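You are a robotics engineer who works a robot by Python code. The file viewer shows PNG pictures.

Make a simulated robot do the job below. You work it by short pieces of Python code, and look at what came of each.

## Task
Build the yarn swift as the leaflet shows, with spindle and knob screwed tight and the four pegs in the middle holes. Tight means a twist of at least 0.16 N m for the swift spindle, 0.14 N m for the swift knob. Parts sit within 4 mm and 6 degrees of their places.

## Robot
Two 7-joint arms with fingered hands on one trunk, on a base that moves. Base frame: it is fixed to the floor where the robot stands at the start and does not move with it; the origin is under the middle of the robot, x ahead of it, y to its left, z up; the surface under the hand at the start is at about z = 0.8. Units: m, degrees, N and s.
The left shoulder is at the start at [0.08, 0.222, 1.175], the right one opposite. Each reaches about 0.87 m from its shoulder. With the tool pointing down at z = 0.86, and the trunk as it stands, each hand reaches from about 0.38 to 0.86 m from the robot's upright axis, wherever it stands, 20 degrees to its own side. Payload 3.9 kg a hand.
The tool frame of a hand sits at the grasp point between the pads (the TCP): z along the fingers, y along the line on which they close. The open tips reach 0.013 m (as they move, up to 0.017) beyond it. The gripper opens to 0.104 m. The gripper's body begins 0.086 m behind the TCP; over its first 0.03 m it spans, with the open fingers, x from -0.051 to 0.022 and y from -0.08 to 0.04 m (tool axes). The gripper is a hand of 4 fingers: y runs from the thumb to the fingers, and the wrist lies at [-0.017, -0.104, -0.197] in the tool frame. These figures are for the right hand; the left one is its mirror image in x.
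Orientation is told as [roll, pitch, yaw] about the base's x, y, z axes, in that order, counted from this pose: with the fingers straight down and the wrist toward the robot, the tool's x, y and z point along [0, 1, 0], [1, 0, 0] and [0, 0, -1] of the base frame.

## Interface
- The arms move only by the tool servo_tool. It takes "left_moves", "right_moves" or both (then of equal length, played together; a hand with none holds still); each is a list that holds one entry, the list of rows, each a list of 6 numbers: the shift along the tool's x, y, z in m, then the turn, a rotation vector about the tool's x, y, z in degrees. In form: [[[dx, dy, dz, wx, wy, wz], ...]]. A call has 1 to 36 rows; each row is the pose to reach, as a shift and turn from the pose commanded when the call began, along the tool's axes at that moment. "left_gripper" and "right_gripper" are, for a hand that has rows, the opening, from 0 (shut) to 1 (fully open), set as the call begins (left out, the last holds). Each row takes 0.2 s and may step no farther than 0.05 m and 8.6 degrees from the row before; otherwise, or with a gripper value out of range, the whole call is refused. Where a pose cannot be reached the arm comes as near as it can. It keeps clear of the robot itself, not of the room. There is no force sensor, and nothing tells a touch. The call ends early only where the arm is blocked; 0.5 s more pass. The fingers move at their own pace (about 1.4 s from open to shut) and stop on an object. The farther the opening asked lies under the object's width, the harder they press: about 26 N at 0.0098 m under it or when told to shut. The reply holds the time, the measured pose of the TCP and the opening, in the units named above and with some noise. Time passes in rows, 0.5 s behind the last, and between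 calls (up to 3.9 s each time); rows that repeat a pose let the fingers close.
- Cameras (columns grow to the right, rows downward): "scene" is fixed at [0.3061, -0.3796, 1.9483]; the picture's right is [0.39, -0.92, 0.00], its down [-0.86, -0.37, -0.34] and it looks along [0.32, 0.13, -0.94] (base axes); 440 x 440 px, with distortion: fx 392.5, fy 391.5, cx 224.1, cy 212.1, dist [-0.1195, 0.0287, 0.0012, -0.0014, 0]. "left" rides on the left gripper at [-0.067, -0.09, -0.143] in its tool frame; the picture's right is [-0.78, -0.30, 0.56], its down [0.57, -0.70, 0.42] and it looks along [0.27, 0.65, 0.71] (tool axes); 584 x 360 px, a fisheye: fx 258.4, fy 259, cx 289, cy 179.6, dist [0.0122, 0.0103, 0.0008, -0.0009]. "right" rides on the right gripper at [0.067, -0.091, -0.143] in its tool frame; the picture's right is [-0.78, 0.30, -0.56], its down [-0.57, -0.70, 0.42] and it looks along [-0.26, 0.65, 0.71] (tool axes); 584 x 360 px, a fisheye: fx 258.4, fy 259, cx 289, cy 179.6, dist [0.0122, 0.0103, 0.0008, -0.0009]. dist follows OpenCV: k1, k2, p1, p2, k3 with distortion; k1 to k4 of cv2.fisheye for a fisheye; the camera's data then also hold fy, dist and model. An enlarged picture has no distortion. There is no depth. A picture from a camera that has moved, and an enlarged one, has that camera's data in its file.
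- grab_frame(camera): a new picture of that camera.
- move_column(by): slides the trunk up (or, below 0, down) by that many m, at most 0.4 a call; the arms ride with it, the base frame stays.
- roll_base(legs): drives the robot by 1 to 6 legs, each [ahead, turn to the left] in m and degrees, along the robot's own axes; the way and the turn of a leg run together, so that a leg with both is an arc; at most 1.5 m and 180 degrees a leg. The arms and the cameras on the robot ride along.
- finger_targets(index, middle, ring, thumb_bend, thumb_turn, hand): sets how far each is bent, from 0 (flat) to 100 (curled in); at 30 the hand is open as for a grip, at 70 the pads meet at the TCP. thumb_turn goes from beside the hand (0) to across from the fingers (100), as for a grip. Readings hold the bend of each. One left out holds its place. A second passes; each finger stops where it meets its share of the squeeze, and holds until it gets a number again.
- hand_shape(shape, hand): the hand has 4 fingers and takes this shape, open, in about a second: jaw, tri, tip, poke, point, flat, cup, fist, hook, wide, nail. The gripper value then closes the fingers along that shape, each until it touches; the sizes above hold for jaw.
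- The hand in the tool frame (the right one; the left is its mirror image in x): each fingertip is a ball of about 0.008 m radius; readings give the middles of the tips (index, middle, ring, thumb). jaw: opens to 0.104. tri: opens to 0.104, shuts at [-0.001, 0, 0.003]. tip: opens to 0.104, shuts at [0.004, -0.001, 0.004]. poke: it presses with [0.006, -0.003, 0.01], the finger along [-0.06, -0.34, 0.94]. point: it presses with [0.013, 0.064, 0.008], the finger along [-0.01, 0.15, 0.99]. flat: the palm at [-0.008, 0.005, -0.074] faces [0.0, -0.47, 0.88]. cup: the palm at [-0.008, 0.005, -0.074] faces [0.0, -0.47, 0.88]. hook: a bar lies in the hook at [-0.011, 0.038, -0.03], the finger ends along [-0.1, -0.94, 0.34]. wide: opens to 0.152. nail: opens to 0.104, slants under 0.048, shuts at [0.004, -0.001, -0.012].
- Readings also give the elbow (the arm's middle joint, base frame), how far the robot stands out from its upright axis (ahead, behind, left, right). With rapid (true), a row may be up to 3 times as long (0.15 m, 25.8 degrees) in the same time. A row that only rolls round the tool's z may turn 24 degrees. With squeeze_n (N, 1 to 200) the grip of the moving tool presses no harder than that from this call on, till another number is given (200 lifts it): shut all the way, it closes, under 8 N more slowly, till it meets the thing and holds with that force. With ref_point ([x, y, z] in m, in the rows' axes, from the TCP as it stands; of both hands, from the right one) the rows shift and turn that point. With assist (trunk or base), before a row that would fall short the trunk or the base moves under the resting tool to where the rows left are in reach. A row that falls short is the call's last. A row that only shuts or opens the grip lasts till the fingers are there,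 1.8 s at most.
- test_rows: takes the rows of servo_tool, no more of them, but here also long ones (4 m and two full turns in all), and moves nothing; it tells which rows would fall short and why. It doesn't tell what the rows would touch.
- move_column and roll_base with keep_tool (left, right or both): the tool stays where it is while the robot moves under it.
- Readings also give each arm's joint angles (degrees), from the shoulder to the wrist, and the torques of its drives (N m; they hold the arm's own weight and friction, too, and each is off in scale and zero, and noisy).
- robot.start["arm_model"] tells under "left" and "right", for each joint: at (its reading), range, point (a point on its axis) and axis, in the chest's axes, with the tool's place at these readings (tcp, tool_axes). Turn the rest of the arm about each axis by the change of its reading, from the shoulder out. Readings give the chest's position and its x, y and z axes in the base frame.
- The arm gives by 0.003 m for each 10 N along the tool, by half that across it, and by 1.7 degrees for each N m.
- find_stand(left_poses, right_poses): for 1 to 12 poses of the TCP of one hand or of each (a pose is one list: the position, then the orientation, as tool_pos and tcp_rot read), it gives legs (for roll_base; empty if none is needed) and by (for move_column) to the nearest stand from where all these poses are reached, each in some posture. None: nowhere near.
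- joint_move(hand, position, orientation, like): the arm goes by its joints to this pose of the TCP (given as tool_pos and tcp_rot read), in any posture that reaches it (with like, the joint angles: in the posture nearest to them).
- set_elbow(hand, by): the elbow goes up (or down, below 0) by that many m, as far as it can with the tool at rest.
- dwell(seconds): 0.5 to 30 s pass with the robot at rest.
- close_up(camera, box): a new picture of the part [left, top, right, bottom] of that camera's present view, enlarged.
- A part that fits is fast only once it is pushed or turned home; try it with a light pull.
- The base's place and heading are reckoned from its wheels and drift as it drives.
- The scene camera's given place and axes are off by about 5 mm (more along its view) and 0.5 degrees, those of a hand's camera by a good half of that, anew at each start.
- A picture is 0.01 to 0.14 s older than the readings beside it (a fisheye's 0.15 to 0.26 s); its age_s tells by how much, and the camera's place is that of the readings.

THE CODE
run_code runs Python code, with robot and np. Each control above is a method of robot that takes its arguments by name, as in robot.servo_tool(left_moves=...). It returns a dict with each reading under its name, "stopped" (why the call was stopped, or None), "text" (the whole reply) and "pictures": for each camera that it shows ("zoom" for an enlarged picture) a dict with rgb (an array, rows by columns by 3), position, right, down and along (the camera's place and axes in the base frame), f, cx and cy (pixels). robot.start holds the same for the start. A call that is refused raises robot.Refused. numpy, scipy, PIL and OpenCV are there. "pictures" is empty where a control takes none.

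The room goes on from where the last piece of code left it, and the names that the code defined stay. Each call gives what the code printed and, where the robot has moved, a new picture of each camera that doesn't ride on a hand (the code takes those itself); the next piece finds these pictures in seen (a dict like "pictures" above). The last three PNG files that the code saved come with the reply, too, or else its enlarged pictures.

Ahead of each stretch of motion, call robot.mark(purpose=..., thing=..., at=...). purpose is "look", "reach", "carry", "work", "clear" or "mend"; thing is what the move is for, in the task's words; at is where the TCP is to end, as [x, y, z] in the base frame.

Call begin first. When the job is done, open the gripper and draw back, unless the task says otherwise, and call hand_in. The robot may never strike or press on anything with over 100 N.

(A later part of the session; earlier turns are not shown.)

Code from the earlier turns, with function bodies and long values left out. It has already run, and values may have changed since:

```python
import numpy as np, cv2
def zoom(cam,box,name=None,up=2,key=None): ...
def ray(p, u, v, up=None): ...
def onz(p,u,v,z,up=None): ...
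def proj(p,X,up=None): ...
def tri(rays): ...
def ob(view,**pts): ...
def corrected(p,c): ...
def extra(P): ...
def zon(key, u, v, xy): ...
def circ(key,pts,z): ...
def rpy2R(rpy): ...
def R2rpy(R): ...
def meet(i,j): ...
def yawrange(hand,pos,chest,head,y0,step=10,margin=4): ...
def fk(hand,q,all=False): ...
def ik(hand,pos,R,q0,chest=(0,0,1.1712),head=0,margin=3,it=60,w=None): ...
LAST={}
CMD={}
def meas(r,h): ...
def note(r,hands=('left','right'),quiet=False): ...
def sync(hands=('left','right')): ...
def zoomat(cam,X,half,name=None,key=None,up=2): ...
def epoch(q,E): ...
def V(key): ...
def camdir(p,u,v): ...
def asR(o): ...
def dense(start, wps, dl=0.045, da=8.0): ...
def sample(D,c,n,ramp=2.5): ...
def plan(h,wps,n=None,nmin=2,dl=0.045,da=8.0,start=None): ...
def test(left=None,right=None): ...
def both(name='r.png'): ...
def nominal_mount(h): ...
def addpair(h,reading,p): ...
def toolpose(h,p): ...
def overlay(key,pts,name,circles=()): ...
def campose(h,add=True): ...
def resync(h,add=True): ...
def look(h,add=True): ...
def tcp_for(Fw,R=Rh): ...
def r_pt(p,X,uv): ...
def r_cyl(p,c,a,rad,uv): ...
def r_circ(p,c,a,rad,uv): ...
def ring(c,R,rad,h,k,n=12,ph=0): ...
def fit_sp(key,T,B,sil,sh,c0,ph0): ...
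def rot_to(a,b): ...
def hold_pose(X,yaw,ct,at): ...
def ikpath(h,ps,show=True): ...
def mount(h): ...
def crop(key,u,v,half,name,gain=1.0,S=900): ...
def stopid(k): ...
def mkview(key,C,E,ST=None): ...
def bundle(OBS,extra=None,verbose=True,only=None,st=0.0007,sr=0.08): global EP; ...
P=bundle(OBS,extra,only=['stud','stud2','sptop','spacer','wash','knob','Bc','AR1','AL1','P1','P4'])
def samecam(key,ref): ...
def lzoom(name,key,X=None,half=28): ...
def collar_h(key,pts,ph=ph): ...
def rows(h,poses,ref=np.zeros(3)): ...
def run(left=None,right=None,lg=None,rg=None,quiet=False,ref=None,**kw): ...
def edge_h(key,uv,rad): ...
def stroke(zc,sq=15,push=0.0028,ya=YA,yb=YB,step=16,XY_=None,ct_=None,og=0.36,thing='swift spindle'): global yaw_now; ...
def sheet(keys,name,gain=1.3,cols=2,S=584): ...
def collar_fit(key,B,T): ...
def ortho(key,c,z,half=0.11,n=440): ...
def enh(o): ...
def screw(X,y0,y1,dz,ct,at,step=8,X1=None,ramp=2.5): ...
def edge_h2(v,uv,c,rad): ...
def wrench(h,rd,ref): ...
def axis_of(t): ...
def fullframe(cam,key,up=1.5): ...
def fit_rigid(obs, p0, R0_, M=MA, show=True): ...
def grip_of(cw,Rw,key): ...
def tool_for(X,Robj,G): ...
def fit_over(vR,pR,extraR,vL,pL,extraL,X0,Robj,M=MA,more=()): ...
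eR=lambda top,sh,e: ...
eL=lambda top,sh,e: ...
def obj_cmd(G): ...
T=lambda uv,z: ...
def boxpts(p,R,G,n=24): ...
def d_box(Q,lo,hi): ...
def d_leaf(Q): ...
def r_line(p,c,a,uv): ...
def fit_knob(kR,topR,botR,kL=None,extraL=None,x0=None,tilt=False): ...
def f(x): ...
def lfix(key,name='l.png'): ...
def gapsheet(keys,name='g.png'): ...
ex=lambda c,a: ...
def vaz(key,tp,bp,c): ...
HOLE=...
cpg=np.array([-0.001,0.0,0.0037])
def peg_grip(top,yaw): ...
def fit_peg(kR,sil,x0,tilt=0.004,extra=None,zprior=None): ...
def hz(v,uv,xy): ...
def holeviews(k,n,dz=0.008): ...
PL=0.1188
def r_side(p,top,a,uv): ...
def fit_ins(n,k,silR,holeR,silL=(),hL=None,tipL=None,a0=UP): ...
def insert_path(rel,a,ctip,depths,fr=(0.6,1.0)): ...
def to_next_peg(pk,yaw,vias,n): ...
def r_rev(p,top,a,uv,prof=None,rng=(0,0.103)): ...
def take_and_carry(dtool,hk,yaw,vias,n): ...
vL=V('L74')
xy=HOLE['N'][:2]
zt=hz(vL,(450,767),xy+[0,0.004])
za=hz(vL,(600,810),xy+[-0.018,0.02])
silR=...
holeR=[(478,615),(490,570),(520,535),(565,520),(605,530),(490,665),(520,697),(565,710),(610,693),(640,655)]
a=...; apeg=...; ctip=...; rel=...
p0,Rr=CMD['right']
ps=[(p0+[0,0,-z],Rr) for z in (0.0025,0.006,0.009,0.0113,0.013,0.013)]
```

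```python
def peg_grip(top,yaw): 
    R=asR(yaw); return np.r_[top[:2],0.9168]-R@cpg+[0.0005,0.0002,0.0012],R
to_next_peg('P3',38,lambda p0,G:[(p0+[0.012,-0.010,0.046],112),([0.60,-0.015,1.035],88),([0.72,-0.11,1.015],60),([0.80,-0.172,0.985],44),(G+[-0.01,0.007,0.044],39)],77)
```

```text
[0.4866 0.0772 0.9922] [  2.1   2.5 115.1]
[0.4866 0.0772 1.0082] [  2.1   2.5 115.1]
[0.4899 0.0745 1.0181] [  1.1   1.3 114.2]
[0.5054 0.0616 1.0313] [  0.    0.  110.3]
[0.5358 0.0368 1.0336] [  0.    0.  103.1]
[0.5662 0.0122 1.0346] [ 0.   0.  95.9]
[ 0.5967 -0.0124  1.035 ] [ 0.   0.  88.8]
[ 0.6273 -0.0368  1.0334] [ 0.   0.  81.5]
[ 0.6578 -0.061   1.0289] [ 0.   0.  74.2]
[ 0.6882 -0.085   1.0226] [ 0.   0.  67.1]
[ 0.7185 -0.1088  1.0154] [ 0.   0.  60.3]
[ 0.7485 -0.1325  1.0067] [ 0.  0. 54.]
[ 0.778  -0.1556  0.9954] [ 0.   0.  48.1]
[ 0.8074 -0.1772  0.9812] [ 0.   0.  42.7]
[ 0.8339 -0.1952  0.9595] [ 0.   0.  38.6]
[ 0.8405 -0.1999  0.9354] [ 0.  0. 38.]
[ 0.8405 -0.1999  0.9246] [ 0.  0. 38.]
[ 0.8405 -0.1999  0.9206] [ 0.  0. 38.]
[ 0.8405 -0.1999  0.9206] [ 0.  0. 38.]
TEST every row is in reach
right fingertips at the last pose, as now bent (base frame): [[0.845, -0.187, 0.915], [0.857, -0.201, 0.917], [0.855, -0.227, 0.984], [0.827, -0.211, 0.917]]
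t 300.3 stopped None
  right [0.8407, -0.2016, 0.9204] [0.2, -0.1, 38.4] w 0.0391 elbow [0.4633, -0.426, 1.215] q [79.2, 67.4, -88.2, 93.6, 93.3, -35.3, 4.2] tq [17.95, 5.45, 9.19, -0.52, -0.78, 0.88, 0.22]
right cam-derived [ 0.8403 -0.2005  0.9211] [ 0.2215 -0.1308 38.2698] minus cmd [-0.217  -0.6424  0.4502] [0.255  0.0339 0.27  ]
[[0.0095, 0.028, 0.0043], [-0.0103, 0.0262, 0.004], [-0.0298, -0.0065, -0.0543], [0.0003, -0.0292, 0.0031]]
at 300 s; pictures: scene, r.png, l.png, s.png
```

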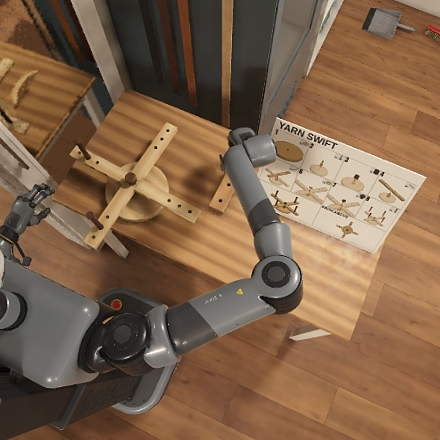

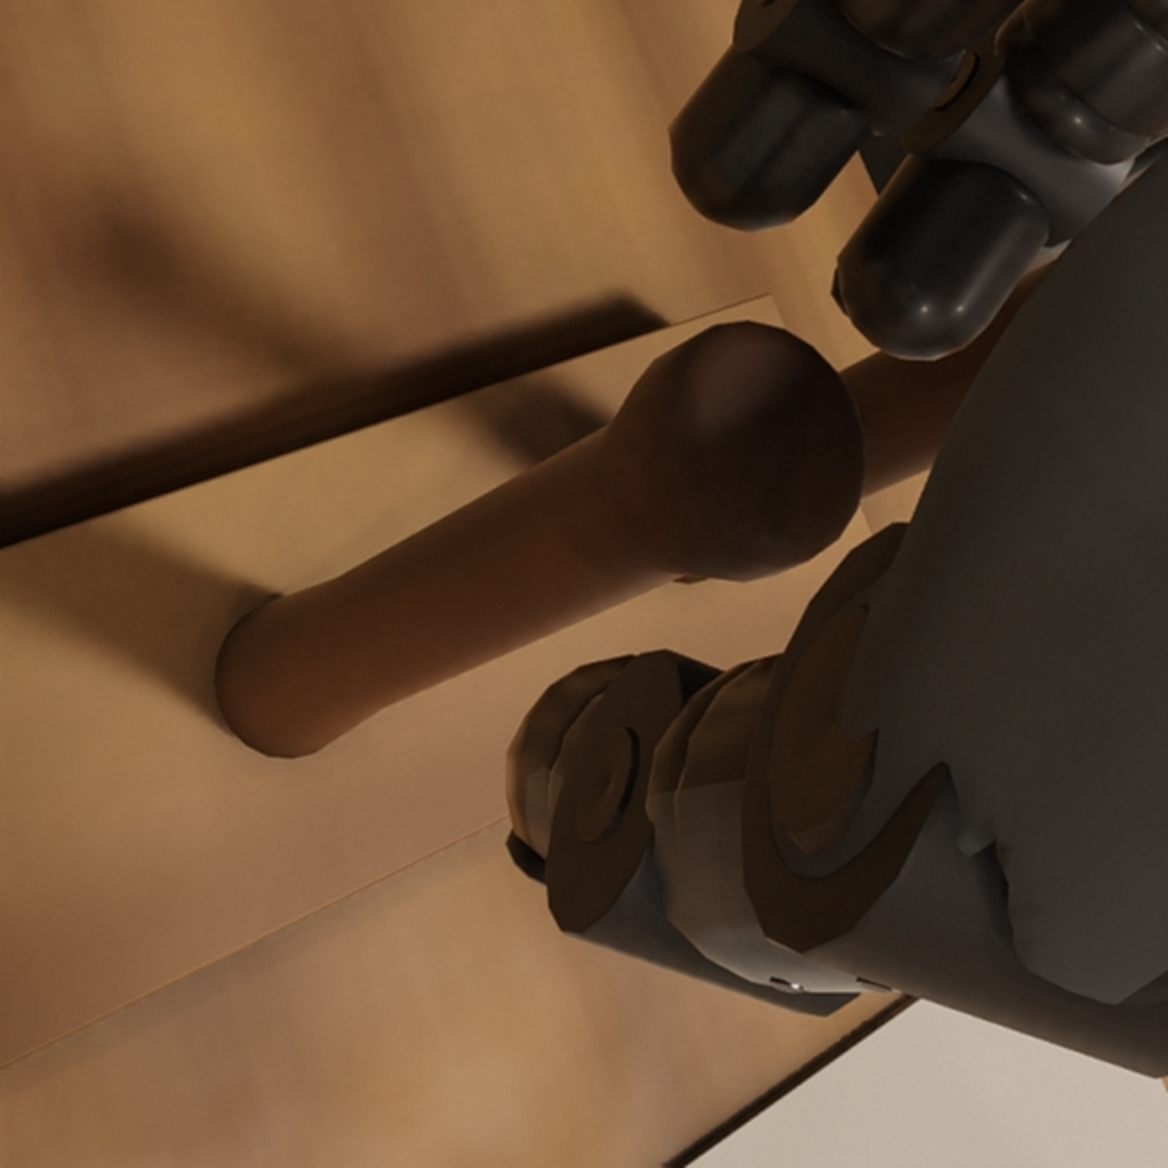

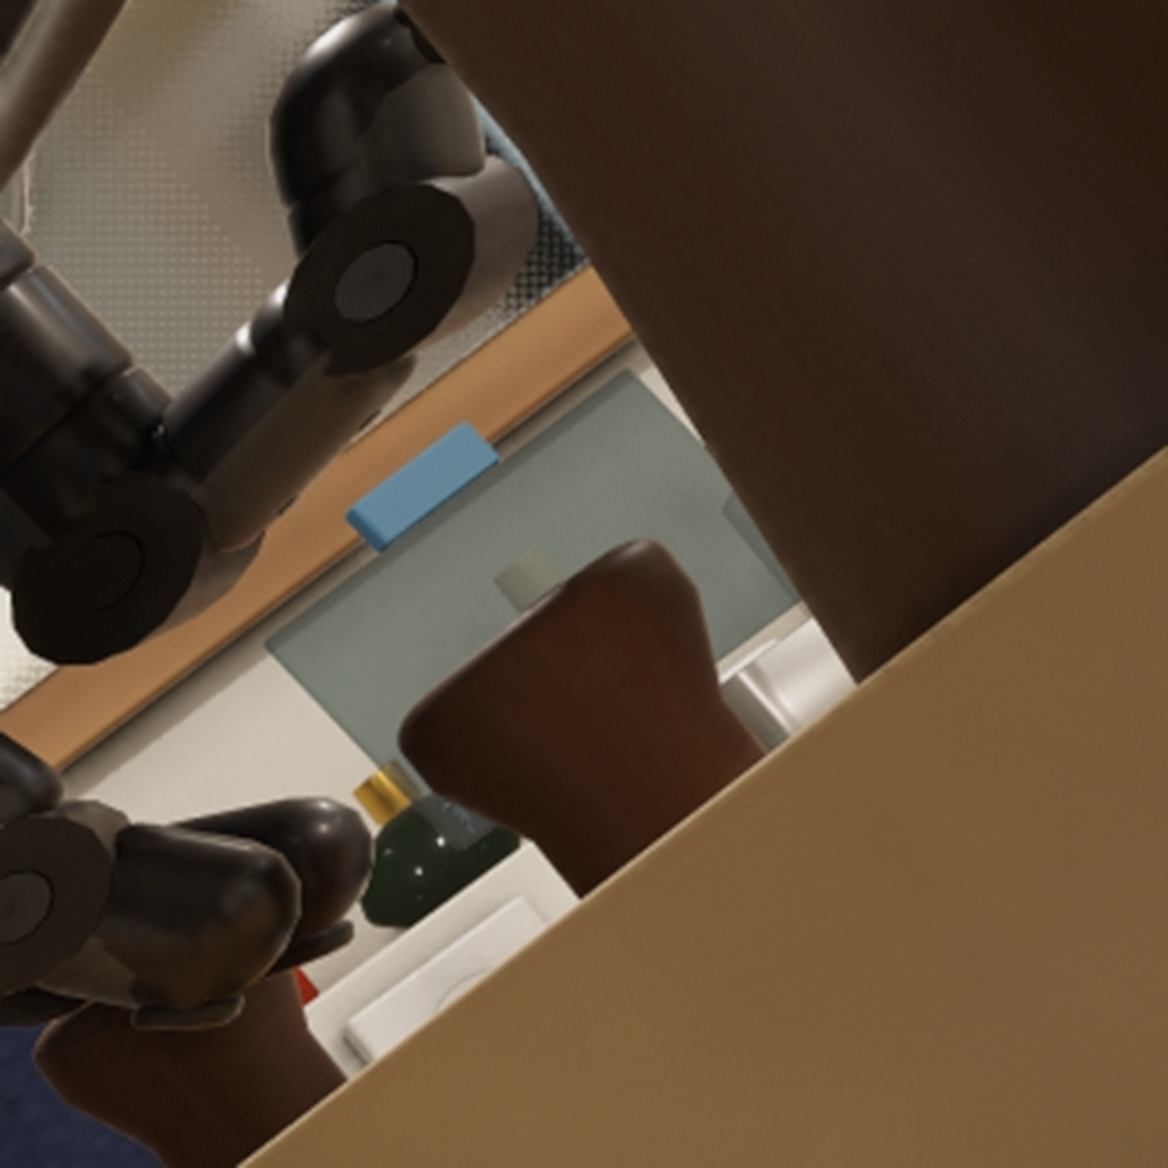

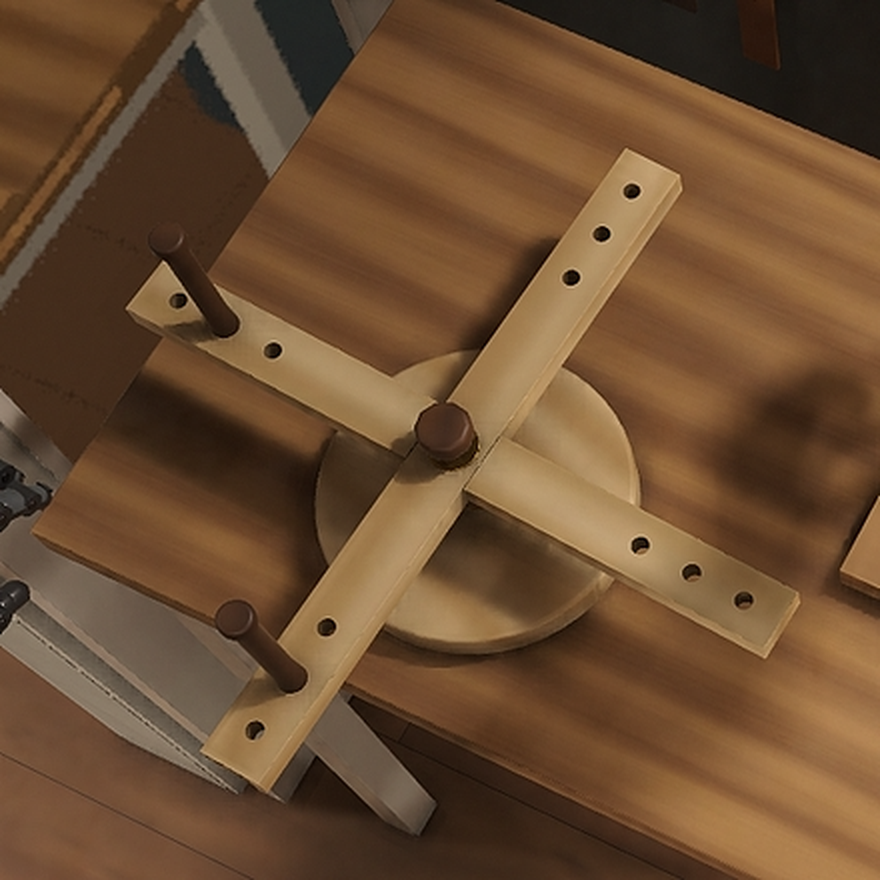

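```python
sil=[(280,594),(245,615),(218,660),(218,710),(245,745),(285,758),(320,751),(338,577),(480,497),(600,431),(385,707),(520,645),(655,587),(640,375),(690,338),(745,321),(800,335),(845,385),(864,455),(855,515),(815,557),(750,581)]
vL=V('L77')
for q in [(525,612),(400,740),(432,790),(275,850),(355,810)]: print(q,hz(vL,q,P['P3'][:2]))
_=fit_peg('R77',sil,P['P3'],zprior=(0.9211+0.0028,0.0005))
```

```text
(525, 612) (np.float64(0.9251), np.float64(0.0019))
(400, 740) (np.float64(0.9229), np.float64(0.0132))
(432, 790) (np.float64(0.9169), np.float64(0.0136))
(275, 850) (np.float64(0.9219), np.float64(0.0242))
(355, 810) (np.float64(0.9201), np.float64(0.0184))
res [ 3.  -0.4 -1.5  0.9  0.2 -0.5  0.8 -0.5 -0.2 -0.9 -0.4 -1.1  0.   0.8
 -0.4 -0.1  1.2  0.1 -1.3  0.2  0.   0.2 -0.7  0.4  0.   0.   0.  -0.3]
top [ 0.84   -0.1998  0.9238] tilt [-0.1677  0.0872] in tool [ 0.0007  0.0002 -0.0027] [ 0.0069  0.0009 -1.    ] sd [0.3722 0.0663 0.4147 2.5394 1.1277]
at 300 s; pictures: none, as the robot has not moved
```

```python
CT0=np.array([-0.003,0.004,0.1148]); AP0=np.array([0.015,-0.038,-1.]); AP0/=np.linalg.norm(AP0)
take_and_carry([0.0017,0,0.0009],'F',48,lambda p1,pe,Re:[(p1+[-0.001,0.008,0.06],39),([0.833,-0.135,1.022],41),([0.824,-0.05,1.038],45),(pe+[0.002,-0.02,0.022],Re)],78)
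```

```text
[ 0.8394 -0.1985  0.9217] [ 0.  0. 38.]
[ 0.8394 -0.1985  0.9267] [ 0.  0. 38.]
[ 0.8394 -0.1985  0.9337] [ 0.  0. 38.]
[ 0.8394 -0.1985  0.9437] [ 0.  0. 38.]
[ 0.8393 -0.1978  0.9541] [ 0.   0.  38.2]
[ 0.8385 -0.1911  0.9783] [ 0.   0.  38.9]
[ 0.836  -0.1661  1.0059] [ 0.  0. 40.]
[ 0.8328 -0.1326  1.0228] [ 0.   0.  41.1]
[ 0.8289 -0.0963  1.0326] [ 0.   0.  42.8]
[ 0.8249 -0.059   1.0377] [ 0.   0.  44.6]
[ 0.8213 -0.0214  1.0372] [ 0.2  0.6 46.3]
[0.8179 0.0161 1.0337] [ 0.8  2.  47.9]
[0.8157 0.0391 1.0252] [ 0.9  2.2 48. ]
[0.8149 0.0466 1.0179] [ 0.9  2.2 48. ]
[0.8149 0.0466 1.0109] [ 0.9  2.2 48. ]
[0.8149 0.0466 1.0099] [ 0.9  2.2 48. ]
[0.8149 0.0466 1.0099] [ 0.9  2.2 48. ]
TEST every row is in reach
right fingertips at the last pose, as now bent (base frame): [[0.826, 0.072, 1.005], [0.841, 0.058, 1.004], [0.834, 0.021, 1.063], [0.795, 0.024, 1.008]]
t 301.8 stopped None
  right [0.8402, -0.1988, 0.92] [0.2, -0.1, 38.4] w 0.0135 elbow [0.4634, -0.4257, 1.2157] q [79.1, 67.6, -88.3, 94.1, 92.7, -35.1, 4.8] tq [17.58, 5.08, 9.09, -0.55, -0.74, 0.85, 0.18]
[[0.0085, 0.0136, 0.004], [-0.0109, 0.0138, 0.0036], [-0.0298, -0.0065, -0.0543], [-0.0001, -0.017, 0.0027]]
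t 305.4 stopped None
  right [0.815, 0.0478, 1.0093] [1.0, 2.2, 48.1] w 0.0128 elbow [0.5326, -0.3041, 1.2487] q [95.8, 42.5, -86.9, 88.3, 92.3, -46.7, 20.4] tq [19.04, 5.4, 9.15, -1.17, -0.86, 0.79, 0.21]
right cam-derived [0.8141 0.046  1.0107] [ 1.0669  2.2118 48.0566] minus cmd [-0.8133 -0.589   0.7716] [0.112  0.1782 0.0323]
[[0.0085, 0.0136, 0.004], [-0.0116, 0.0128, 0.0038], [-0.0297, -0.0039, -0.0644], [0.0005, -0.0148, 0.0028]]
at 305 s; pictures: scene, r.png, l.png, s.png
```

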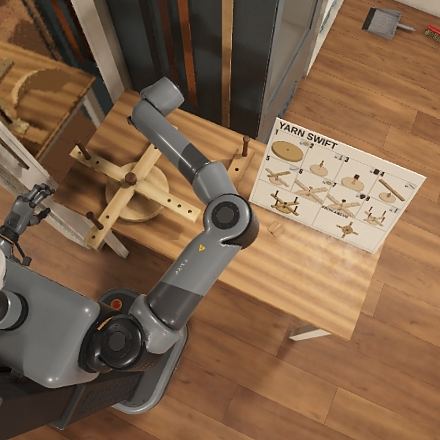

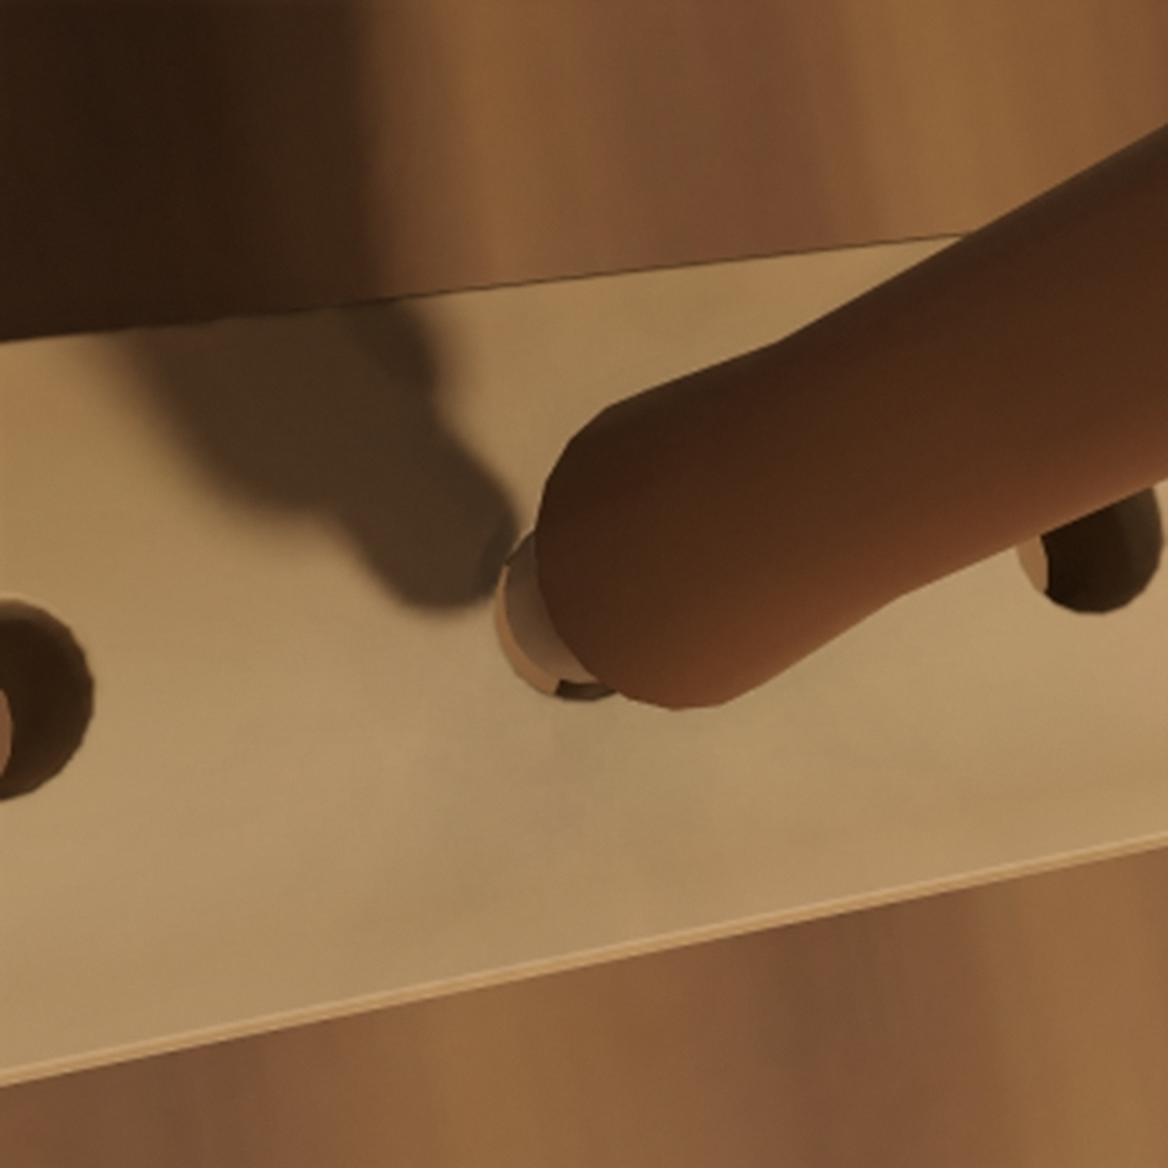

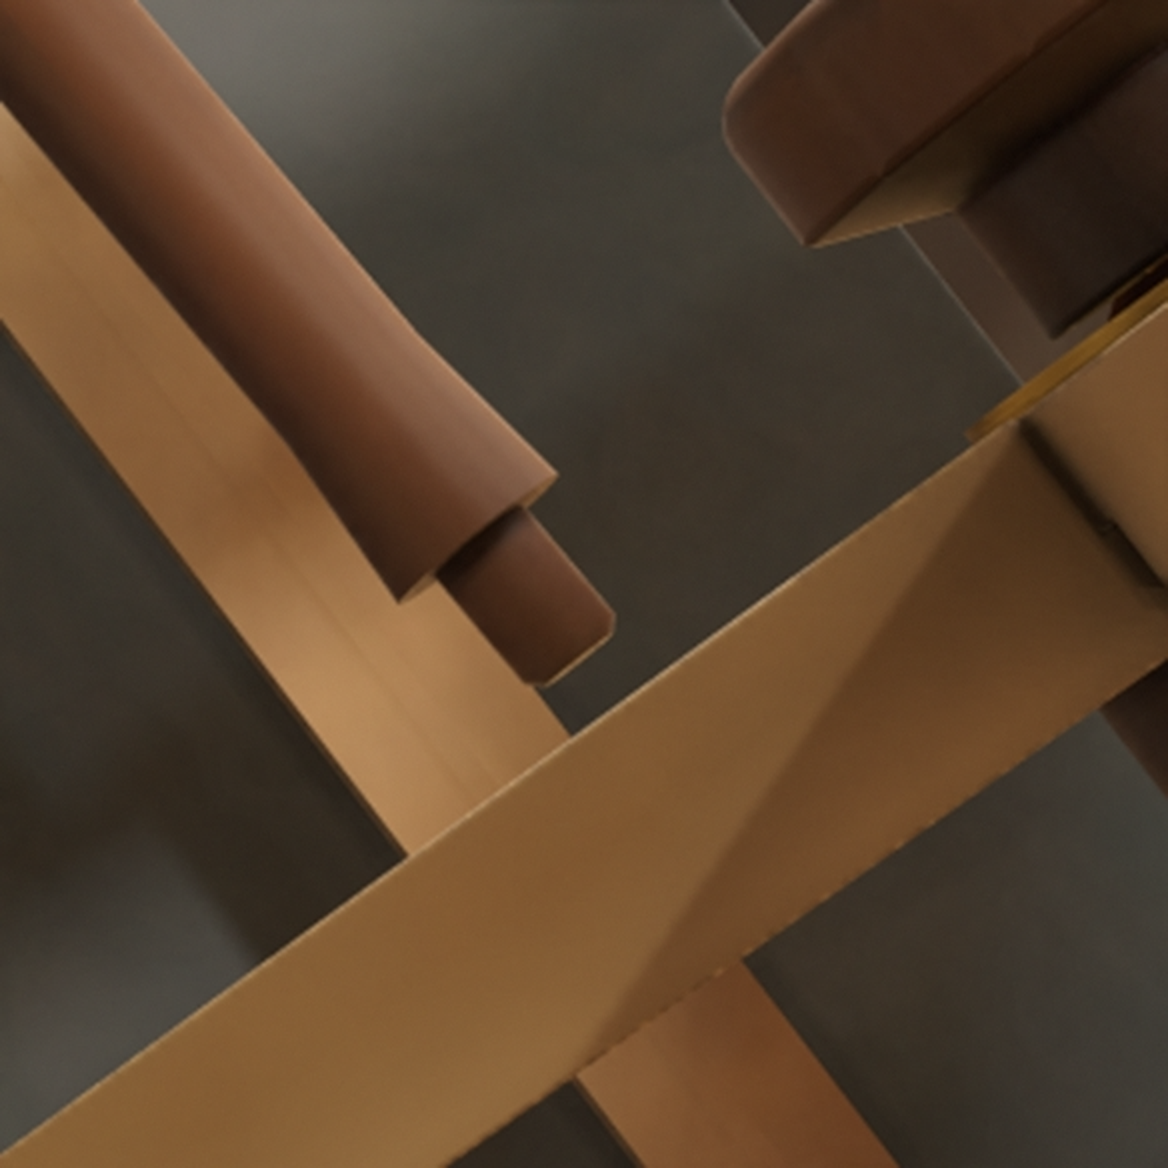

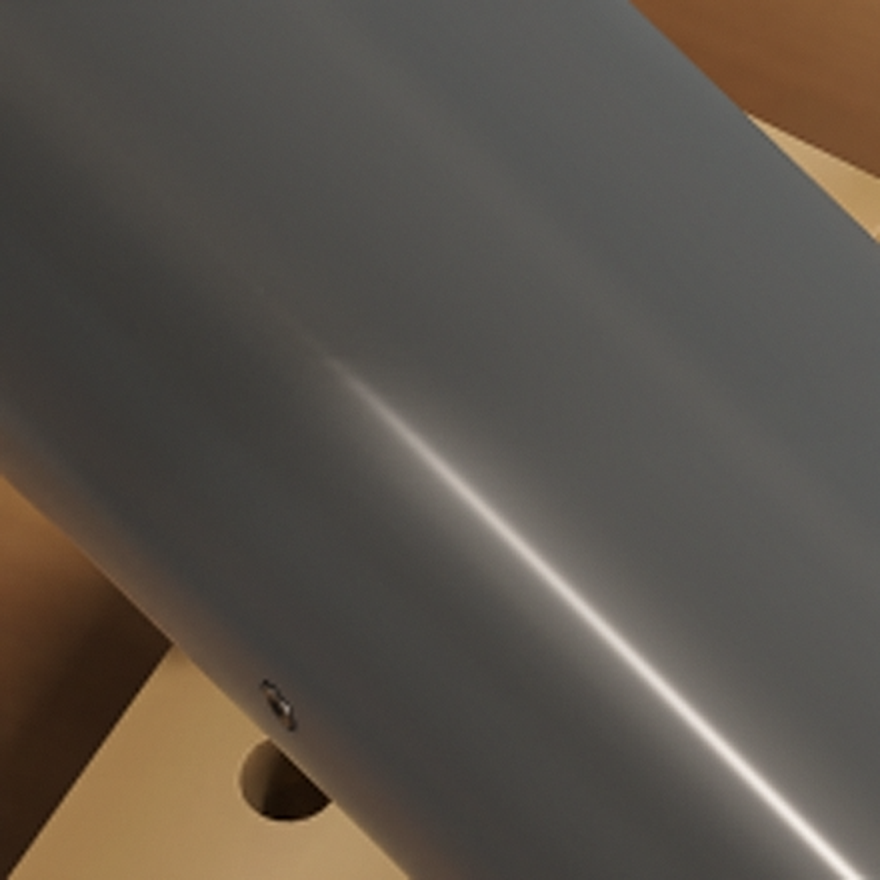

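```python
vL=V('L78'); xy=HOLE['F'][:2]
zt=hz(vL,(579,661),xy); za=hz(vL,(600,718),np.array([0.637,0.115])); print(zt,za)
silR=[(533,533),(510,565),(507,605),(520,640),(545,668),(575,683),(610,407),(572,440),(545,490),(625,695),(680,710),(720,704),(778,342),(960,238),(1160,130),(900,597),(1010,549),(1160,483)]
holeR=[(496,610),(500,645),(525,682),(555,697),(585,701),(612,694),(500,578)]
rel,a,ctip,apeg=fit_ins(78,'F',silR,holeR,silL=[(445,585),(525,675),(530,515),(608,606),(290,445),(398,598),(415,330),(552,470),(5,106),(140,3)],hL=(zt[0]-za[0],0.0005),tipL=(579,661))
print('top in tool',ctip+PL*apeg)
```

```text
(np.float64(0.8981), np.float64(-0.0008)) (np.float64(0.8897), np.float64(-0.0017))
res [ 0.1  0.8 -0.2 -1.  -0.7  0.8  0.5  0.4  0.1 -0.2  0.5  0.3  0.5  1.3
  0.2  0.7  1.   1.2 -0.5  0.4  0.4 -0.2 -0.1 -0.2 -0.1 -0.3 -2.5 -0.6
  0.1  0.1 -0.4  0.4 -0.7  1.6  0.4 -0.2 -0.5 -0.1  0.4  0.9  0.4  0.8
  0.5  0.6]
tip [0.812  0.0431 0.8972] tilt [2.2526 1.5272] [0.2737 0.0945] hole [0.8157 0.0432] rel [-3.6805 -0.0275] sd [0.2587 0.1175] dl [0.7501 1.8803 0.8605] in tool [-0.0025  0.0009  0.1135] [ 0.0072  0.0075 -0.9999]
top in tool [-0.0016  0.0018 -0.0053]
at 305 s; pictures: none, as the robot has not moved
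```

```python
rel=np.array([-0.0035,0.0,0.0083])
ps=insert_path(rel,a,ctip,[0.0072,0.0055,0.0035,0.001,-0.002,-0.0045,-0.005],fr=(0.45,0.9,1.0))
robot.mark(purpose='carry',thing='swift peg',at=[float(x) for x in ps[-1][0]])
r=run(None,ps,ref=ctip); look('right')
zoomat('right',HOLE['F']+[0,0,0.008],22,'r.png','R79'); zoomat('left',HOLE['F']+[0,0,0.016],24,'l.png','L79')
```

```text
t 306.9 stopped None
  right [0.8133, 0.044, 0.9969] [0.5, -0.3, 48.1] w 0.0127 elbow [0.5261, -0.3138, 1.2408] q [94.2, 44.5, -88.2, 91.9, 87.4, -42.5, 23.4] tq [19.1, 5.19, 9.05, -0.99, -0.96, 0.84, 0.24]
right cam-derived [0.8127 0.0425 0.9972] [ 0.4274 -0.3489 48.1001] minus cmd [-1.2307 -1.1167  0.5384] [0.0615 0.2408 0.0951]
at 307 s; pictures: scene, r.png, l.png
```

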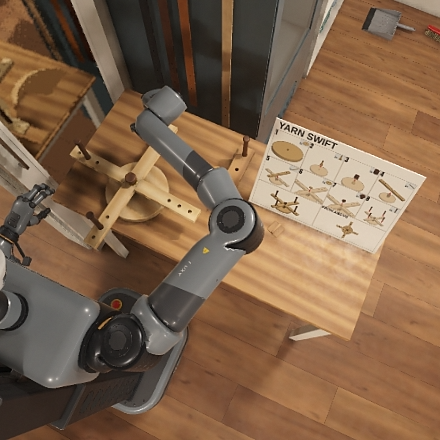

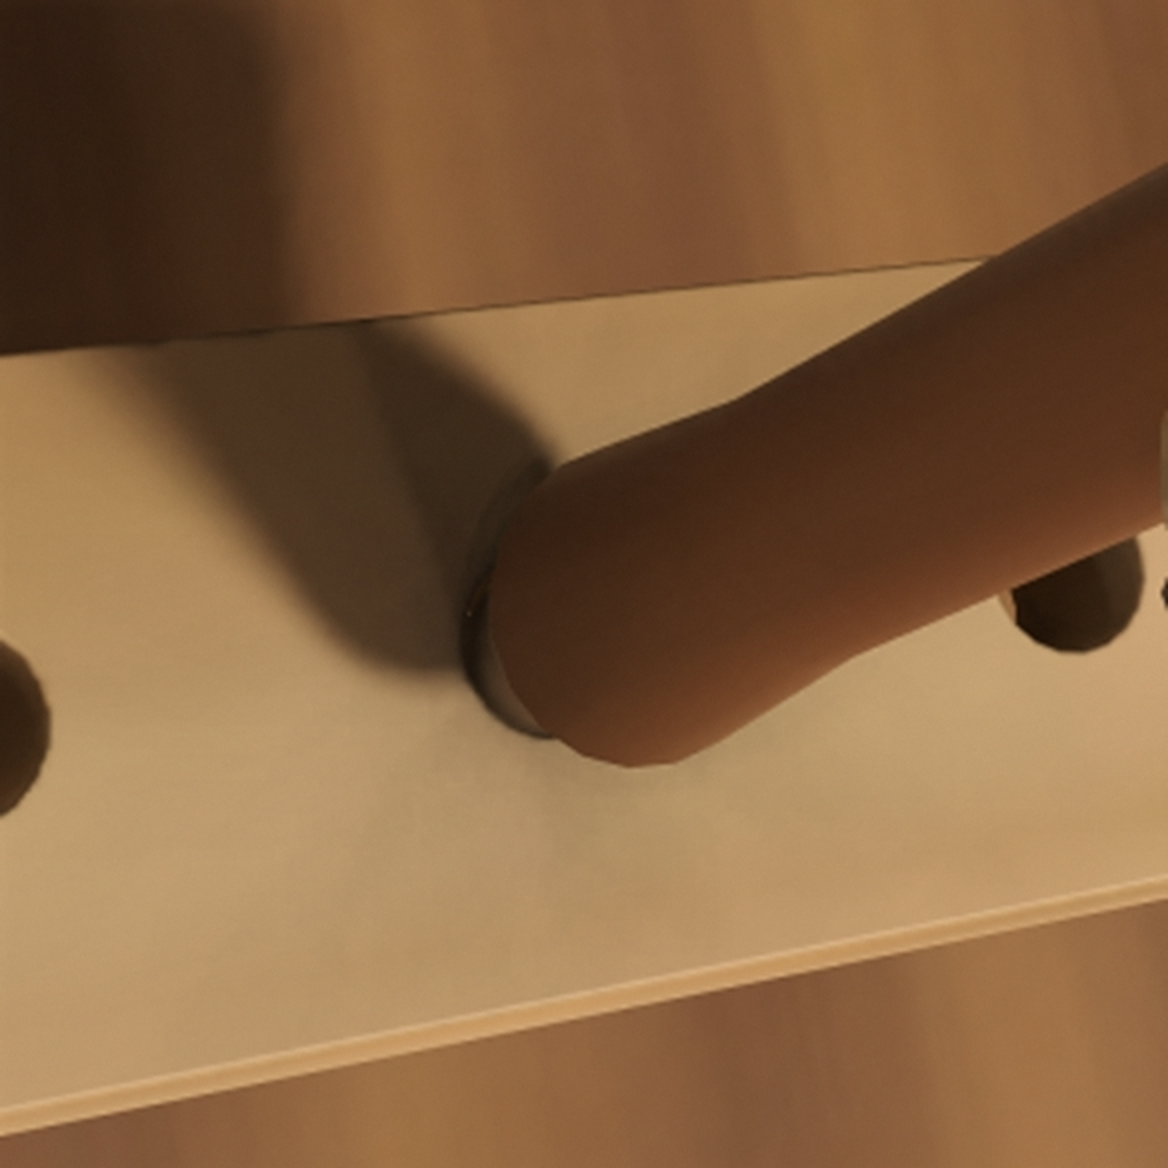

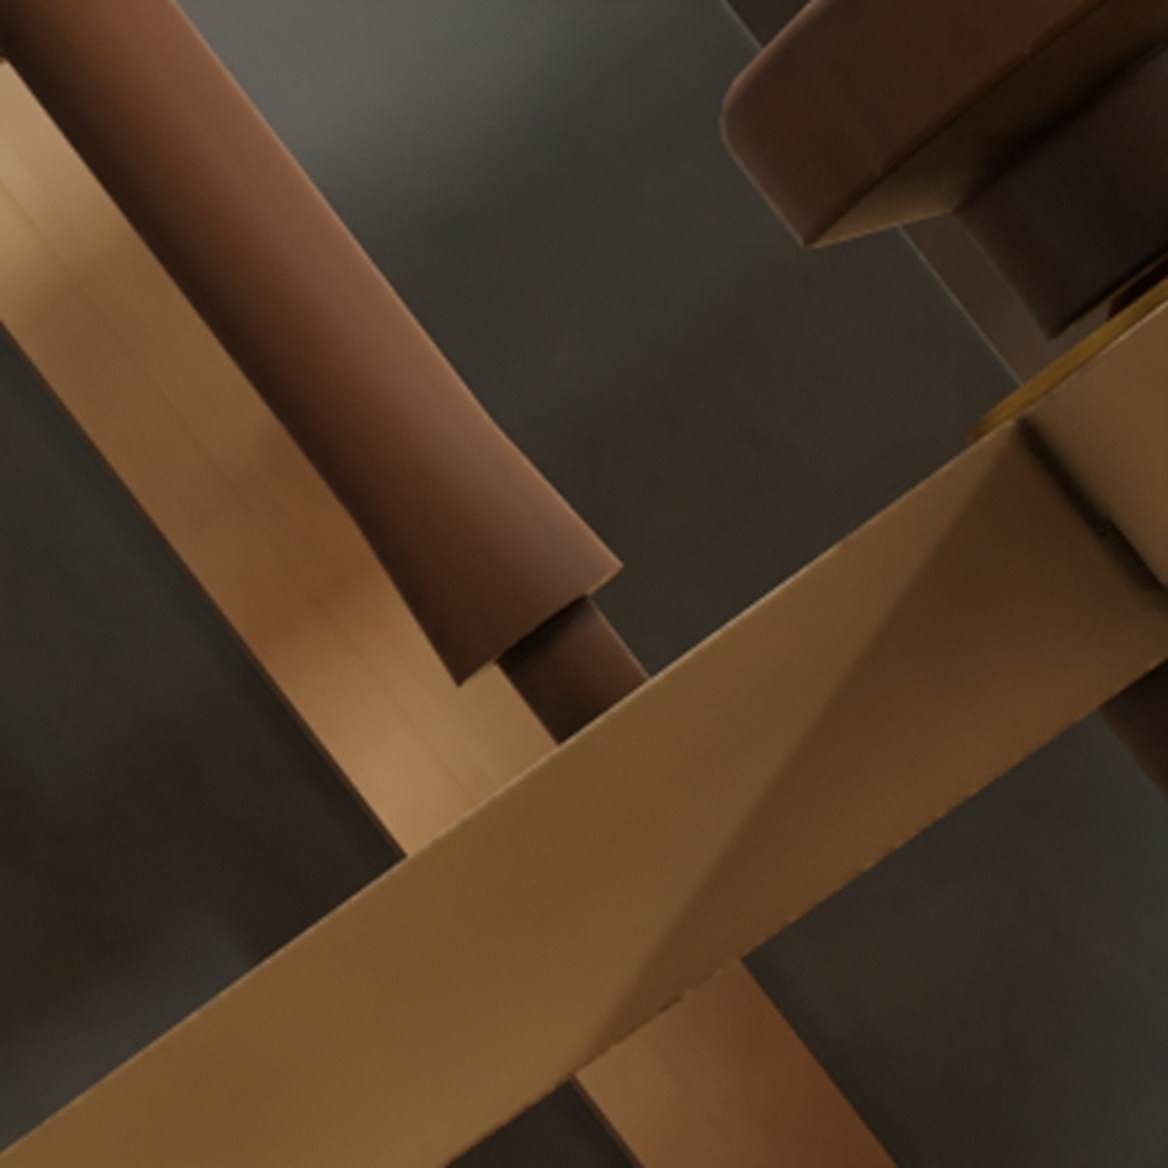

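```python
print(hz(V('L79'),(541,626),HOLE['F'][:2]))
p0,Rr=CMD['right']
ps=[(p0+[0,0,-z],Rr) for z in (0.0025,0.006,0.009,0.0113,0.013,0.013)]
robot.mark(purpose='work',thing='swift peg',at=[float(x) for x in ps[-1][0]])
r=run(None,ps); look('right')
zoomat('right',HOLE['F']+[0,0,0.008],22,'r.png','R80'); zoomat('left',HOLE['F']+[0,0,0.016],24,'l.png','L80')
zoomat('scene',P['P4'],40,'s.png','S80')
```

```text
(np.float64(0.9032), np.float64(0.0002))
t 308.2 stopped None
  right [0.8146, 0.0431, 0.9835] [0.4, -0.3, 48.1] w 0.013 elbow [0.5322, -0.3129, 1.2355] q [93.0, 44.0, -88.8, 91.7, 85.9, -41.4, 24.0] tq [18.42, 4.31, 8.86, -1.42, -0.93, 0.82, 0.17]
right cam-derived [0.8144 0.0431 0.9845] [ 0.4069 -0.3396 48.0894] minus cmd [ 0.3966 -0.4891  0.8471] [0.0408 0.2317 0.0842]
at 308 s; pictures: scene, r.png, l.png, s.png
```

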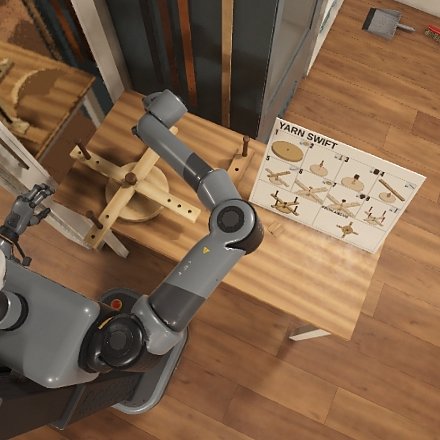

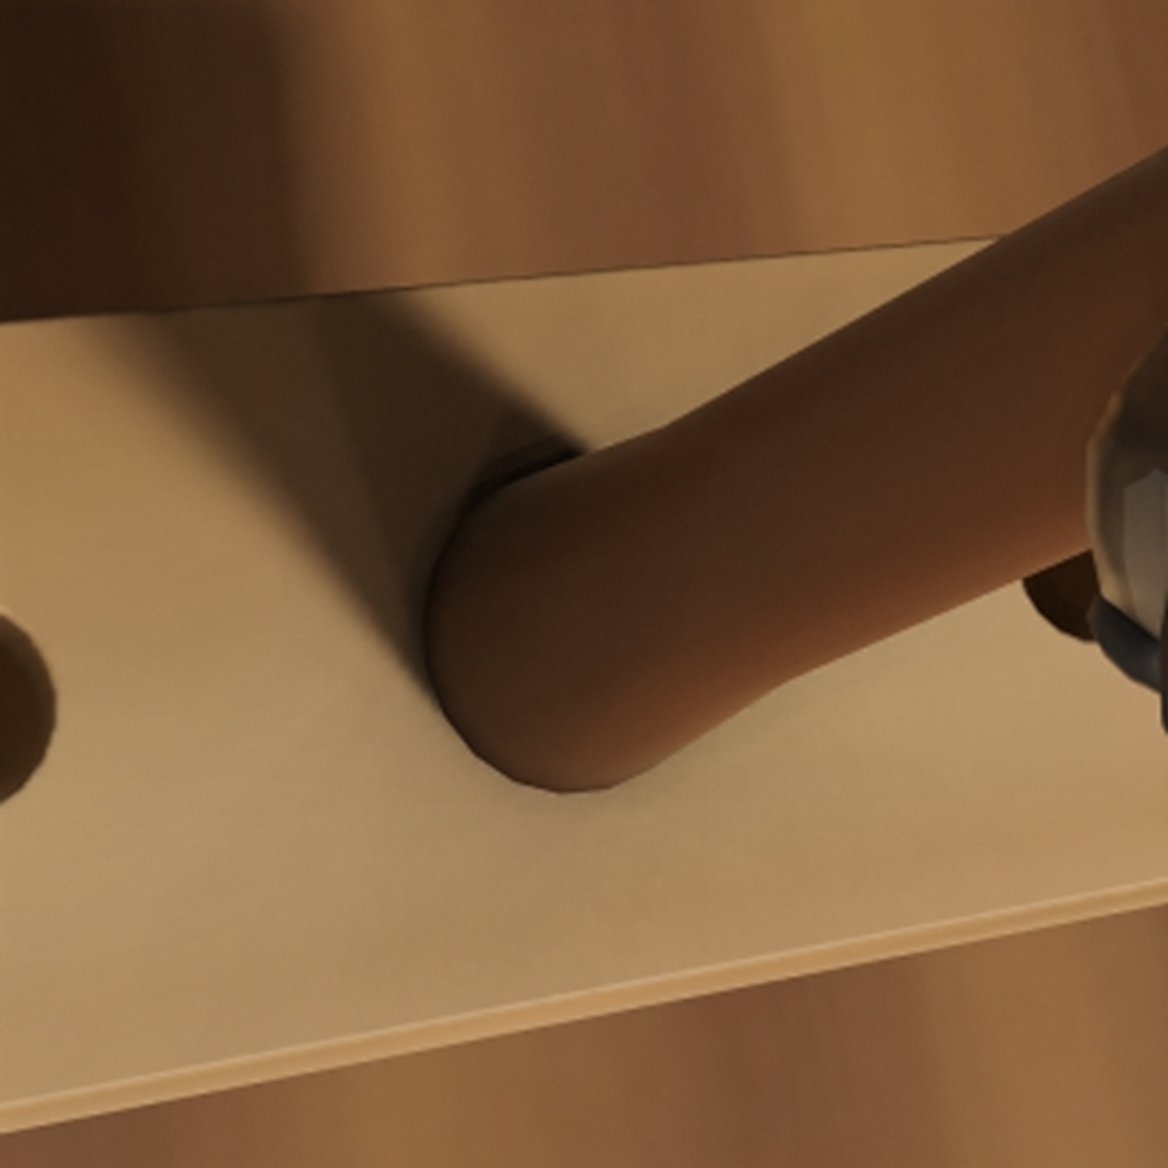

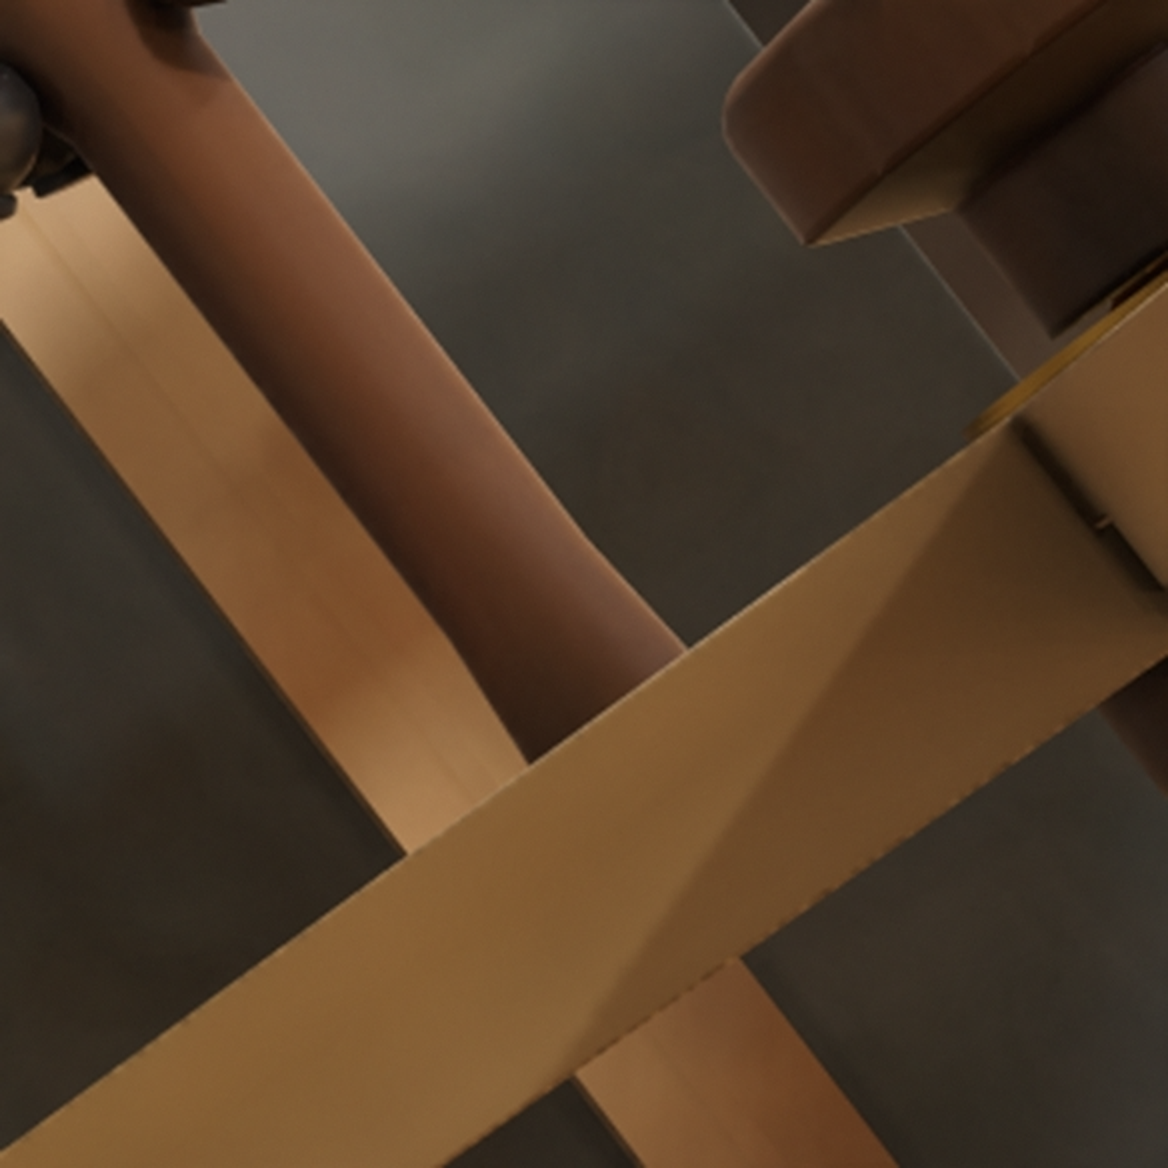

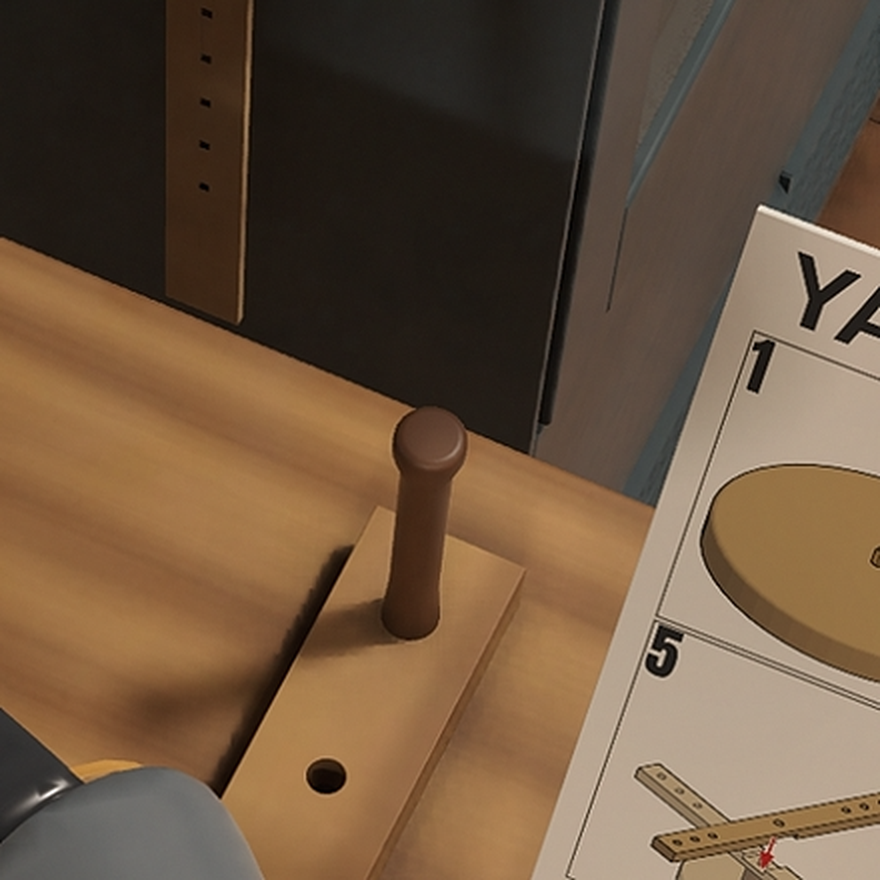

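```python
vS=V('S80')
print('P4',onz(vS,431,437,0.9232),P['P4'])
print('leaflet corner',tri([ray(vS,757,208),ray(V('L69'),155,886)]),tri([ray(vS,757,208),ray(V('L8rack'),366,190)]))
print('bottom-left',onz(V('S65p'),578,735,0.802))
print('table far edge',onz(vS,0,240,0.8),onz(vS,650,510,0.8))
ch=np.array([0.169,0,LAST['chest position'][2]])
_=ikpath('right',[(np.array([0.85,-0.05,1.03]),asR(30)),(P['P4']+[0,0,0.05],asR(5)),(P['P4'],asR(2)),(P['P4']+[-0.03,0.02,0.1],asR(10)),(np.array([0.75,-0.14,1.04]),asR(45)),(HOLE['R']+[0,0,0.125],asR(80))])
```

```text
P4 [ 0.901  -0.2034  0.9232] [ 0.9008 -0.2034  0.9231]
leaflet corner (array([ 0.9125, -0.2761,  1.0636]), [0.0014680748070834135, 0.00146807480708347]) (array([ 0.9114, -0.2773,  1.0634]), [6.055860729345814e-05, 6.0558607293650804e-05])
bottom-left [ 0.7615 -0.2736  0.802 ]
table far edge [ 0.9849 -0.029   0.8   ] [ 0.9753 -0.2544  0.8   ]
[ 0.85 -0.05  1.03] [ 0.  0. 30.] [ 96.  54. -90.  94.  83. -47.  36.] 0.0 [ 0.5069 -0.3513  1.2642]
[ 0.9008 -0.2034  0.9731] [0. 0. 5.] [ 90.  60. -97.  87.  73. -44.  53.] 0.03 [ 0.4904 -0.3861  1.2419]
[ 0.9008 -0.2034  0.9231] [0. 0. 2.] [  86.   58. -100.   85.   66.  -41.   61.] 0.03 [ 0.4977 -0.381   1.2205]
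[ 0.8708 -0.1834  1.0231] [ 0.  0. 10.] [ 96.  66. -96.  96.  78. -47.  49.] 0.01 [ 0.4721 -0.3994  1.2692]
[ 0.75 -0.14  1.04] [ 0.  0. 45.] [ 97.  80. -91. 117.  98. -43.  12.] 0.01 [ 0.4152 -0.4447  1.2835]
[ 0.6336 -0.1033  1.0135] [ 0.  0. 80.] [ 92.  85. -84. 129. 119. -46. -26.] 0.01 [ 0.394  -0.4603  1.2766]
at 308 s; pictures: none, as the robot has not moved
```

```python
P['P4']=np.array([0.9009,-0.2034,0.9232])
to_next_peg('P4',3,lambda p0,G:[(p0+[0.004,-0.014,0.044],45),([0.852,-0.07,1.022],25),([0.884,-0.155,0.992],8),(G+[-0.004,0.012,0.044],3.5)],81)
```

```text
[0.814  0.0436 0.9916] [ 0.2 -0.5 48. ]
[0.814  0.0436 1.0076] [ 0.2 -0.5 48. ]
[0.8151 0.0393 1.0179] [ 0.1 -0.2 47.1]
[0.8214 0.0184 1.0274] [ 0.   0.  42.7]
[ 0.8343 -0.0198  1.0258] [ 0.  0. 35.]
[ 0.8477 -0.0579  1.0231] [ 0.   0.  27.4]
[ 0.8612 -0.0951  1.0171] [ 0.   0.  19.8]
[ 0.8748 -0.1308  1.0039] [ 0.   0.  12.3]
[ 0.8878 -0.1648  0.9863] [0.  0.  6.6]
[ 0.8984 -0.1934  0.9602] [0.  0.  3.3]
[ 0.9013 -0.2022  0.9358] [0. 0. 3.]
[ 0.9013 -0.2022  0.9246] [0. 0. 3.]
[ 0.9013 -0.2022  0.9206] [0. 0. 3.]
[ 0.9013 -0.2022  0.9206] [0. 0. 3.]
TEST every row is in reach
right fingertips at the last pose, as now bent (base frame): [[0.913, -0.194, 0.917], [0.914, -0.213, 0.917], [0.899, -0.233, 0.984], [0.886, -0.204, 0.917]]
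t 312.8 stopped None
  right [0.9012, -0.2038, 0.9196] [-0.1, 0.1, 2.9] w 0.04 elbow [0.5005, -0.3811, 1.2138] q [86.2, 57.2, -99.2, 84.9, 66.8, -41.2, 59.4] tq [19.35, 5.07, 8.3, -1.6, -1.01, 0.56, 0.24]
right cam-derived [ 0.9017 -0.2039  0.9207] [-0.1365  0.1279  2.9087] minus cmd [ 0.3335 -1.6508  0.0572] [-0.1429  0.1207 -0.0912]
[[0.0086, 0.0272, 0.003], [-0.0108, 0.0278, 0.0044], [-0.0296, -0.0073, -0.0539], [-0.0001, -0.0283, 0.0027]]
at 313 s; pictures: scene, r.png, l.png, s.png
```

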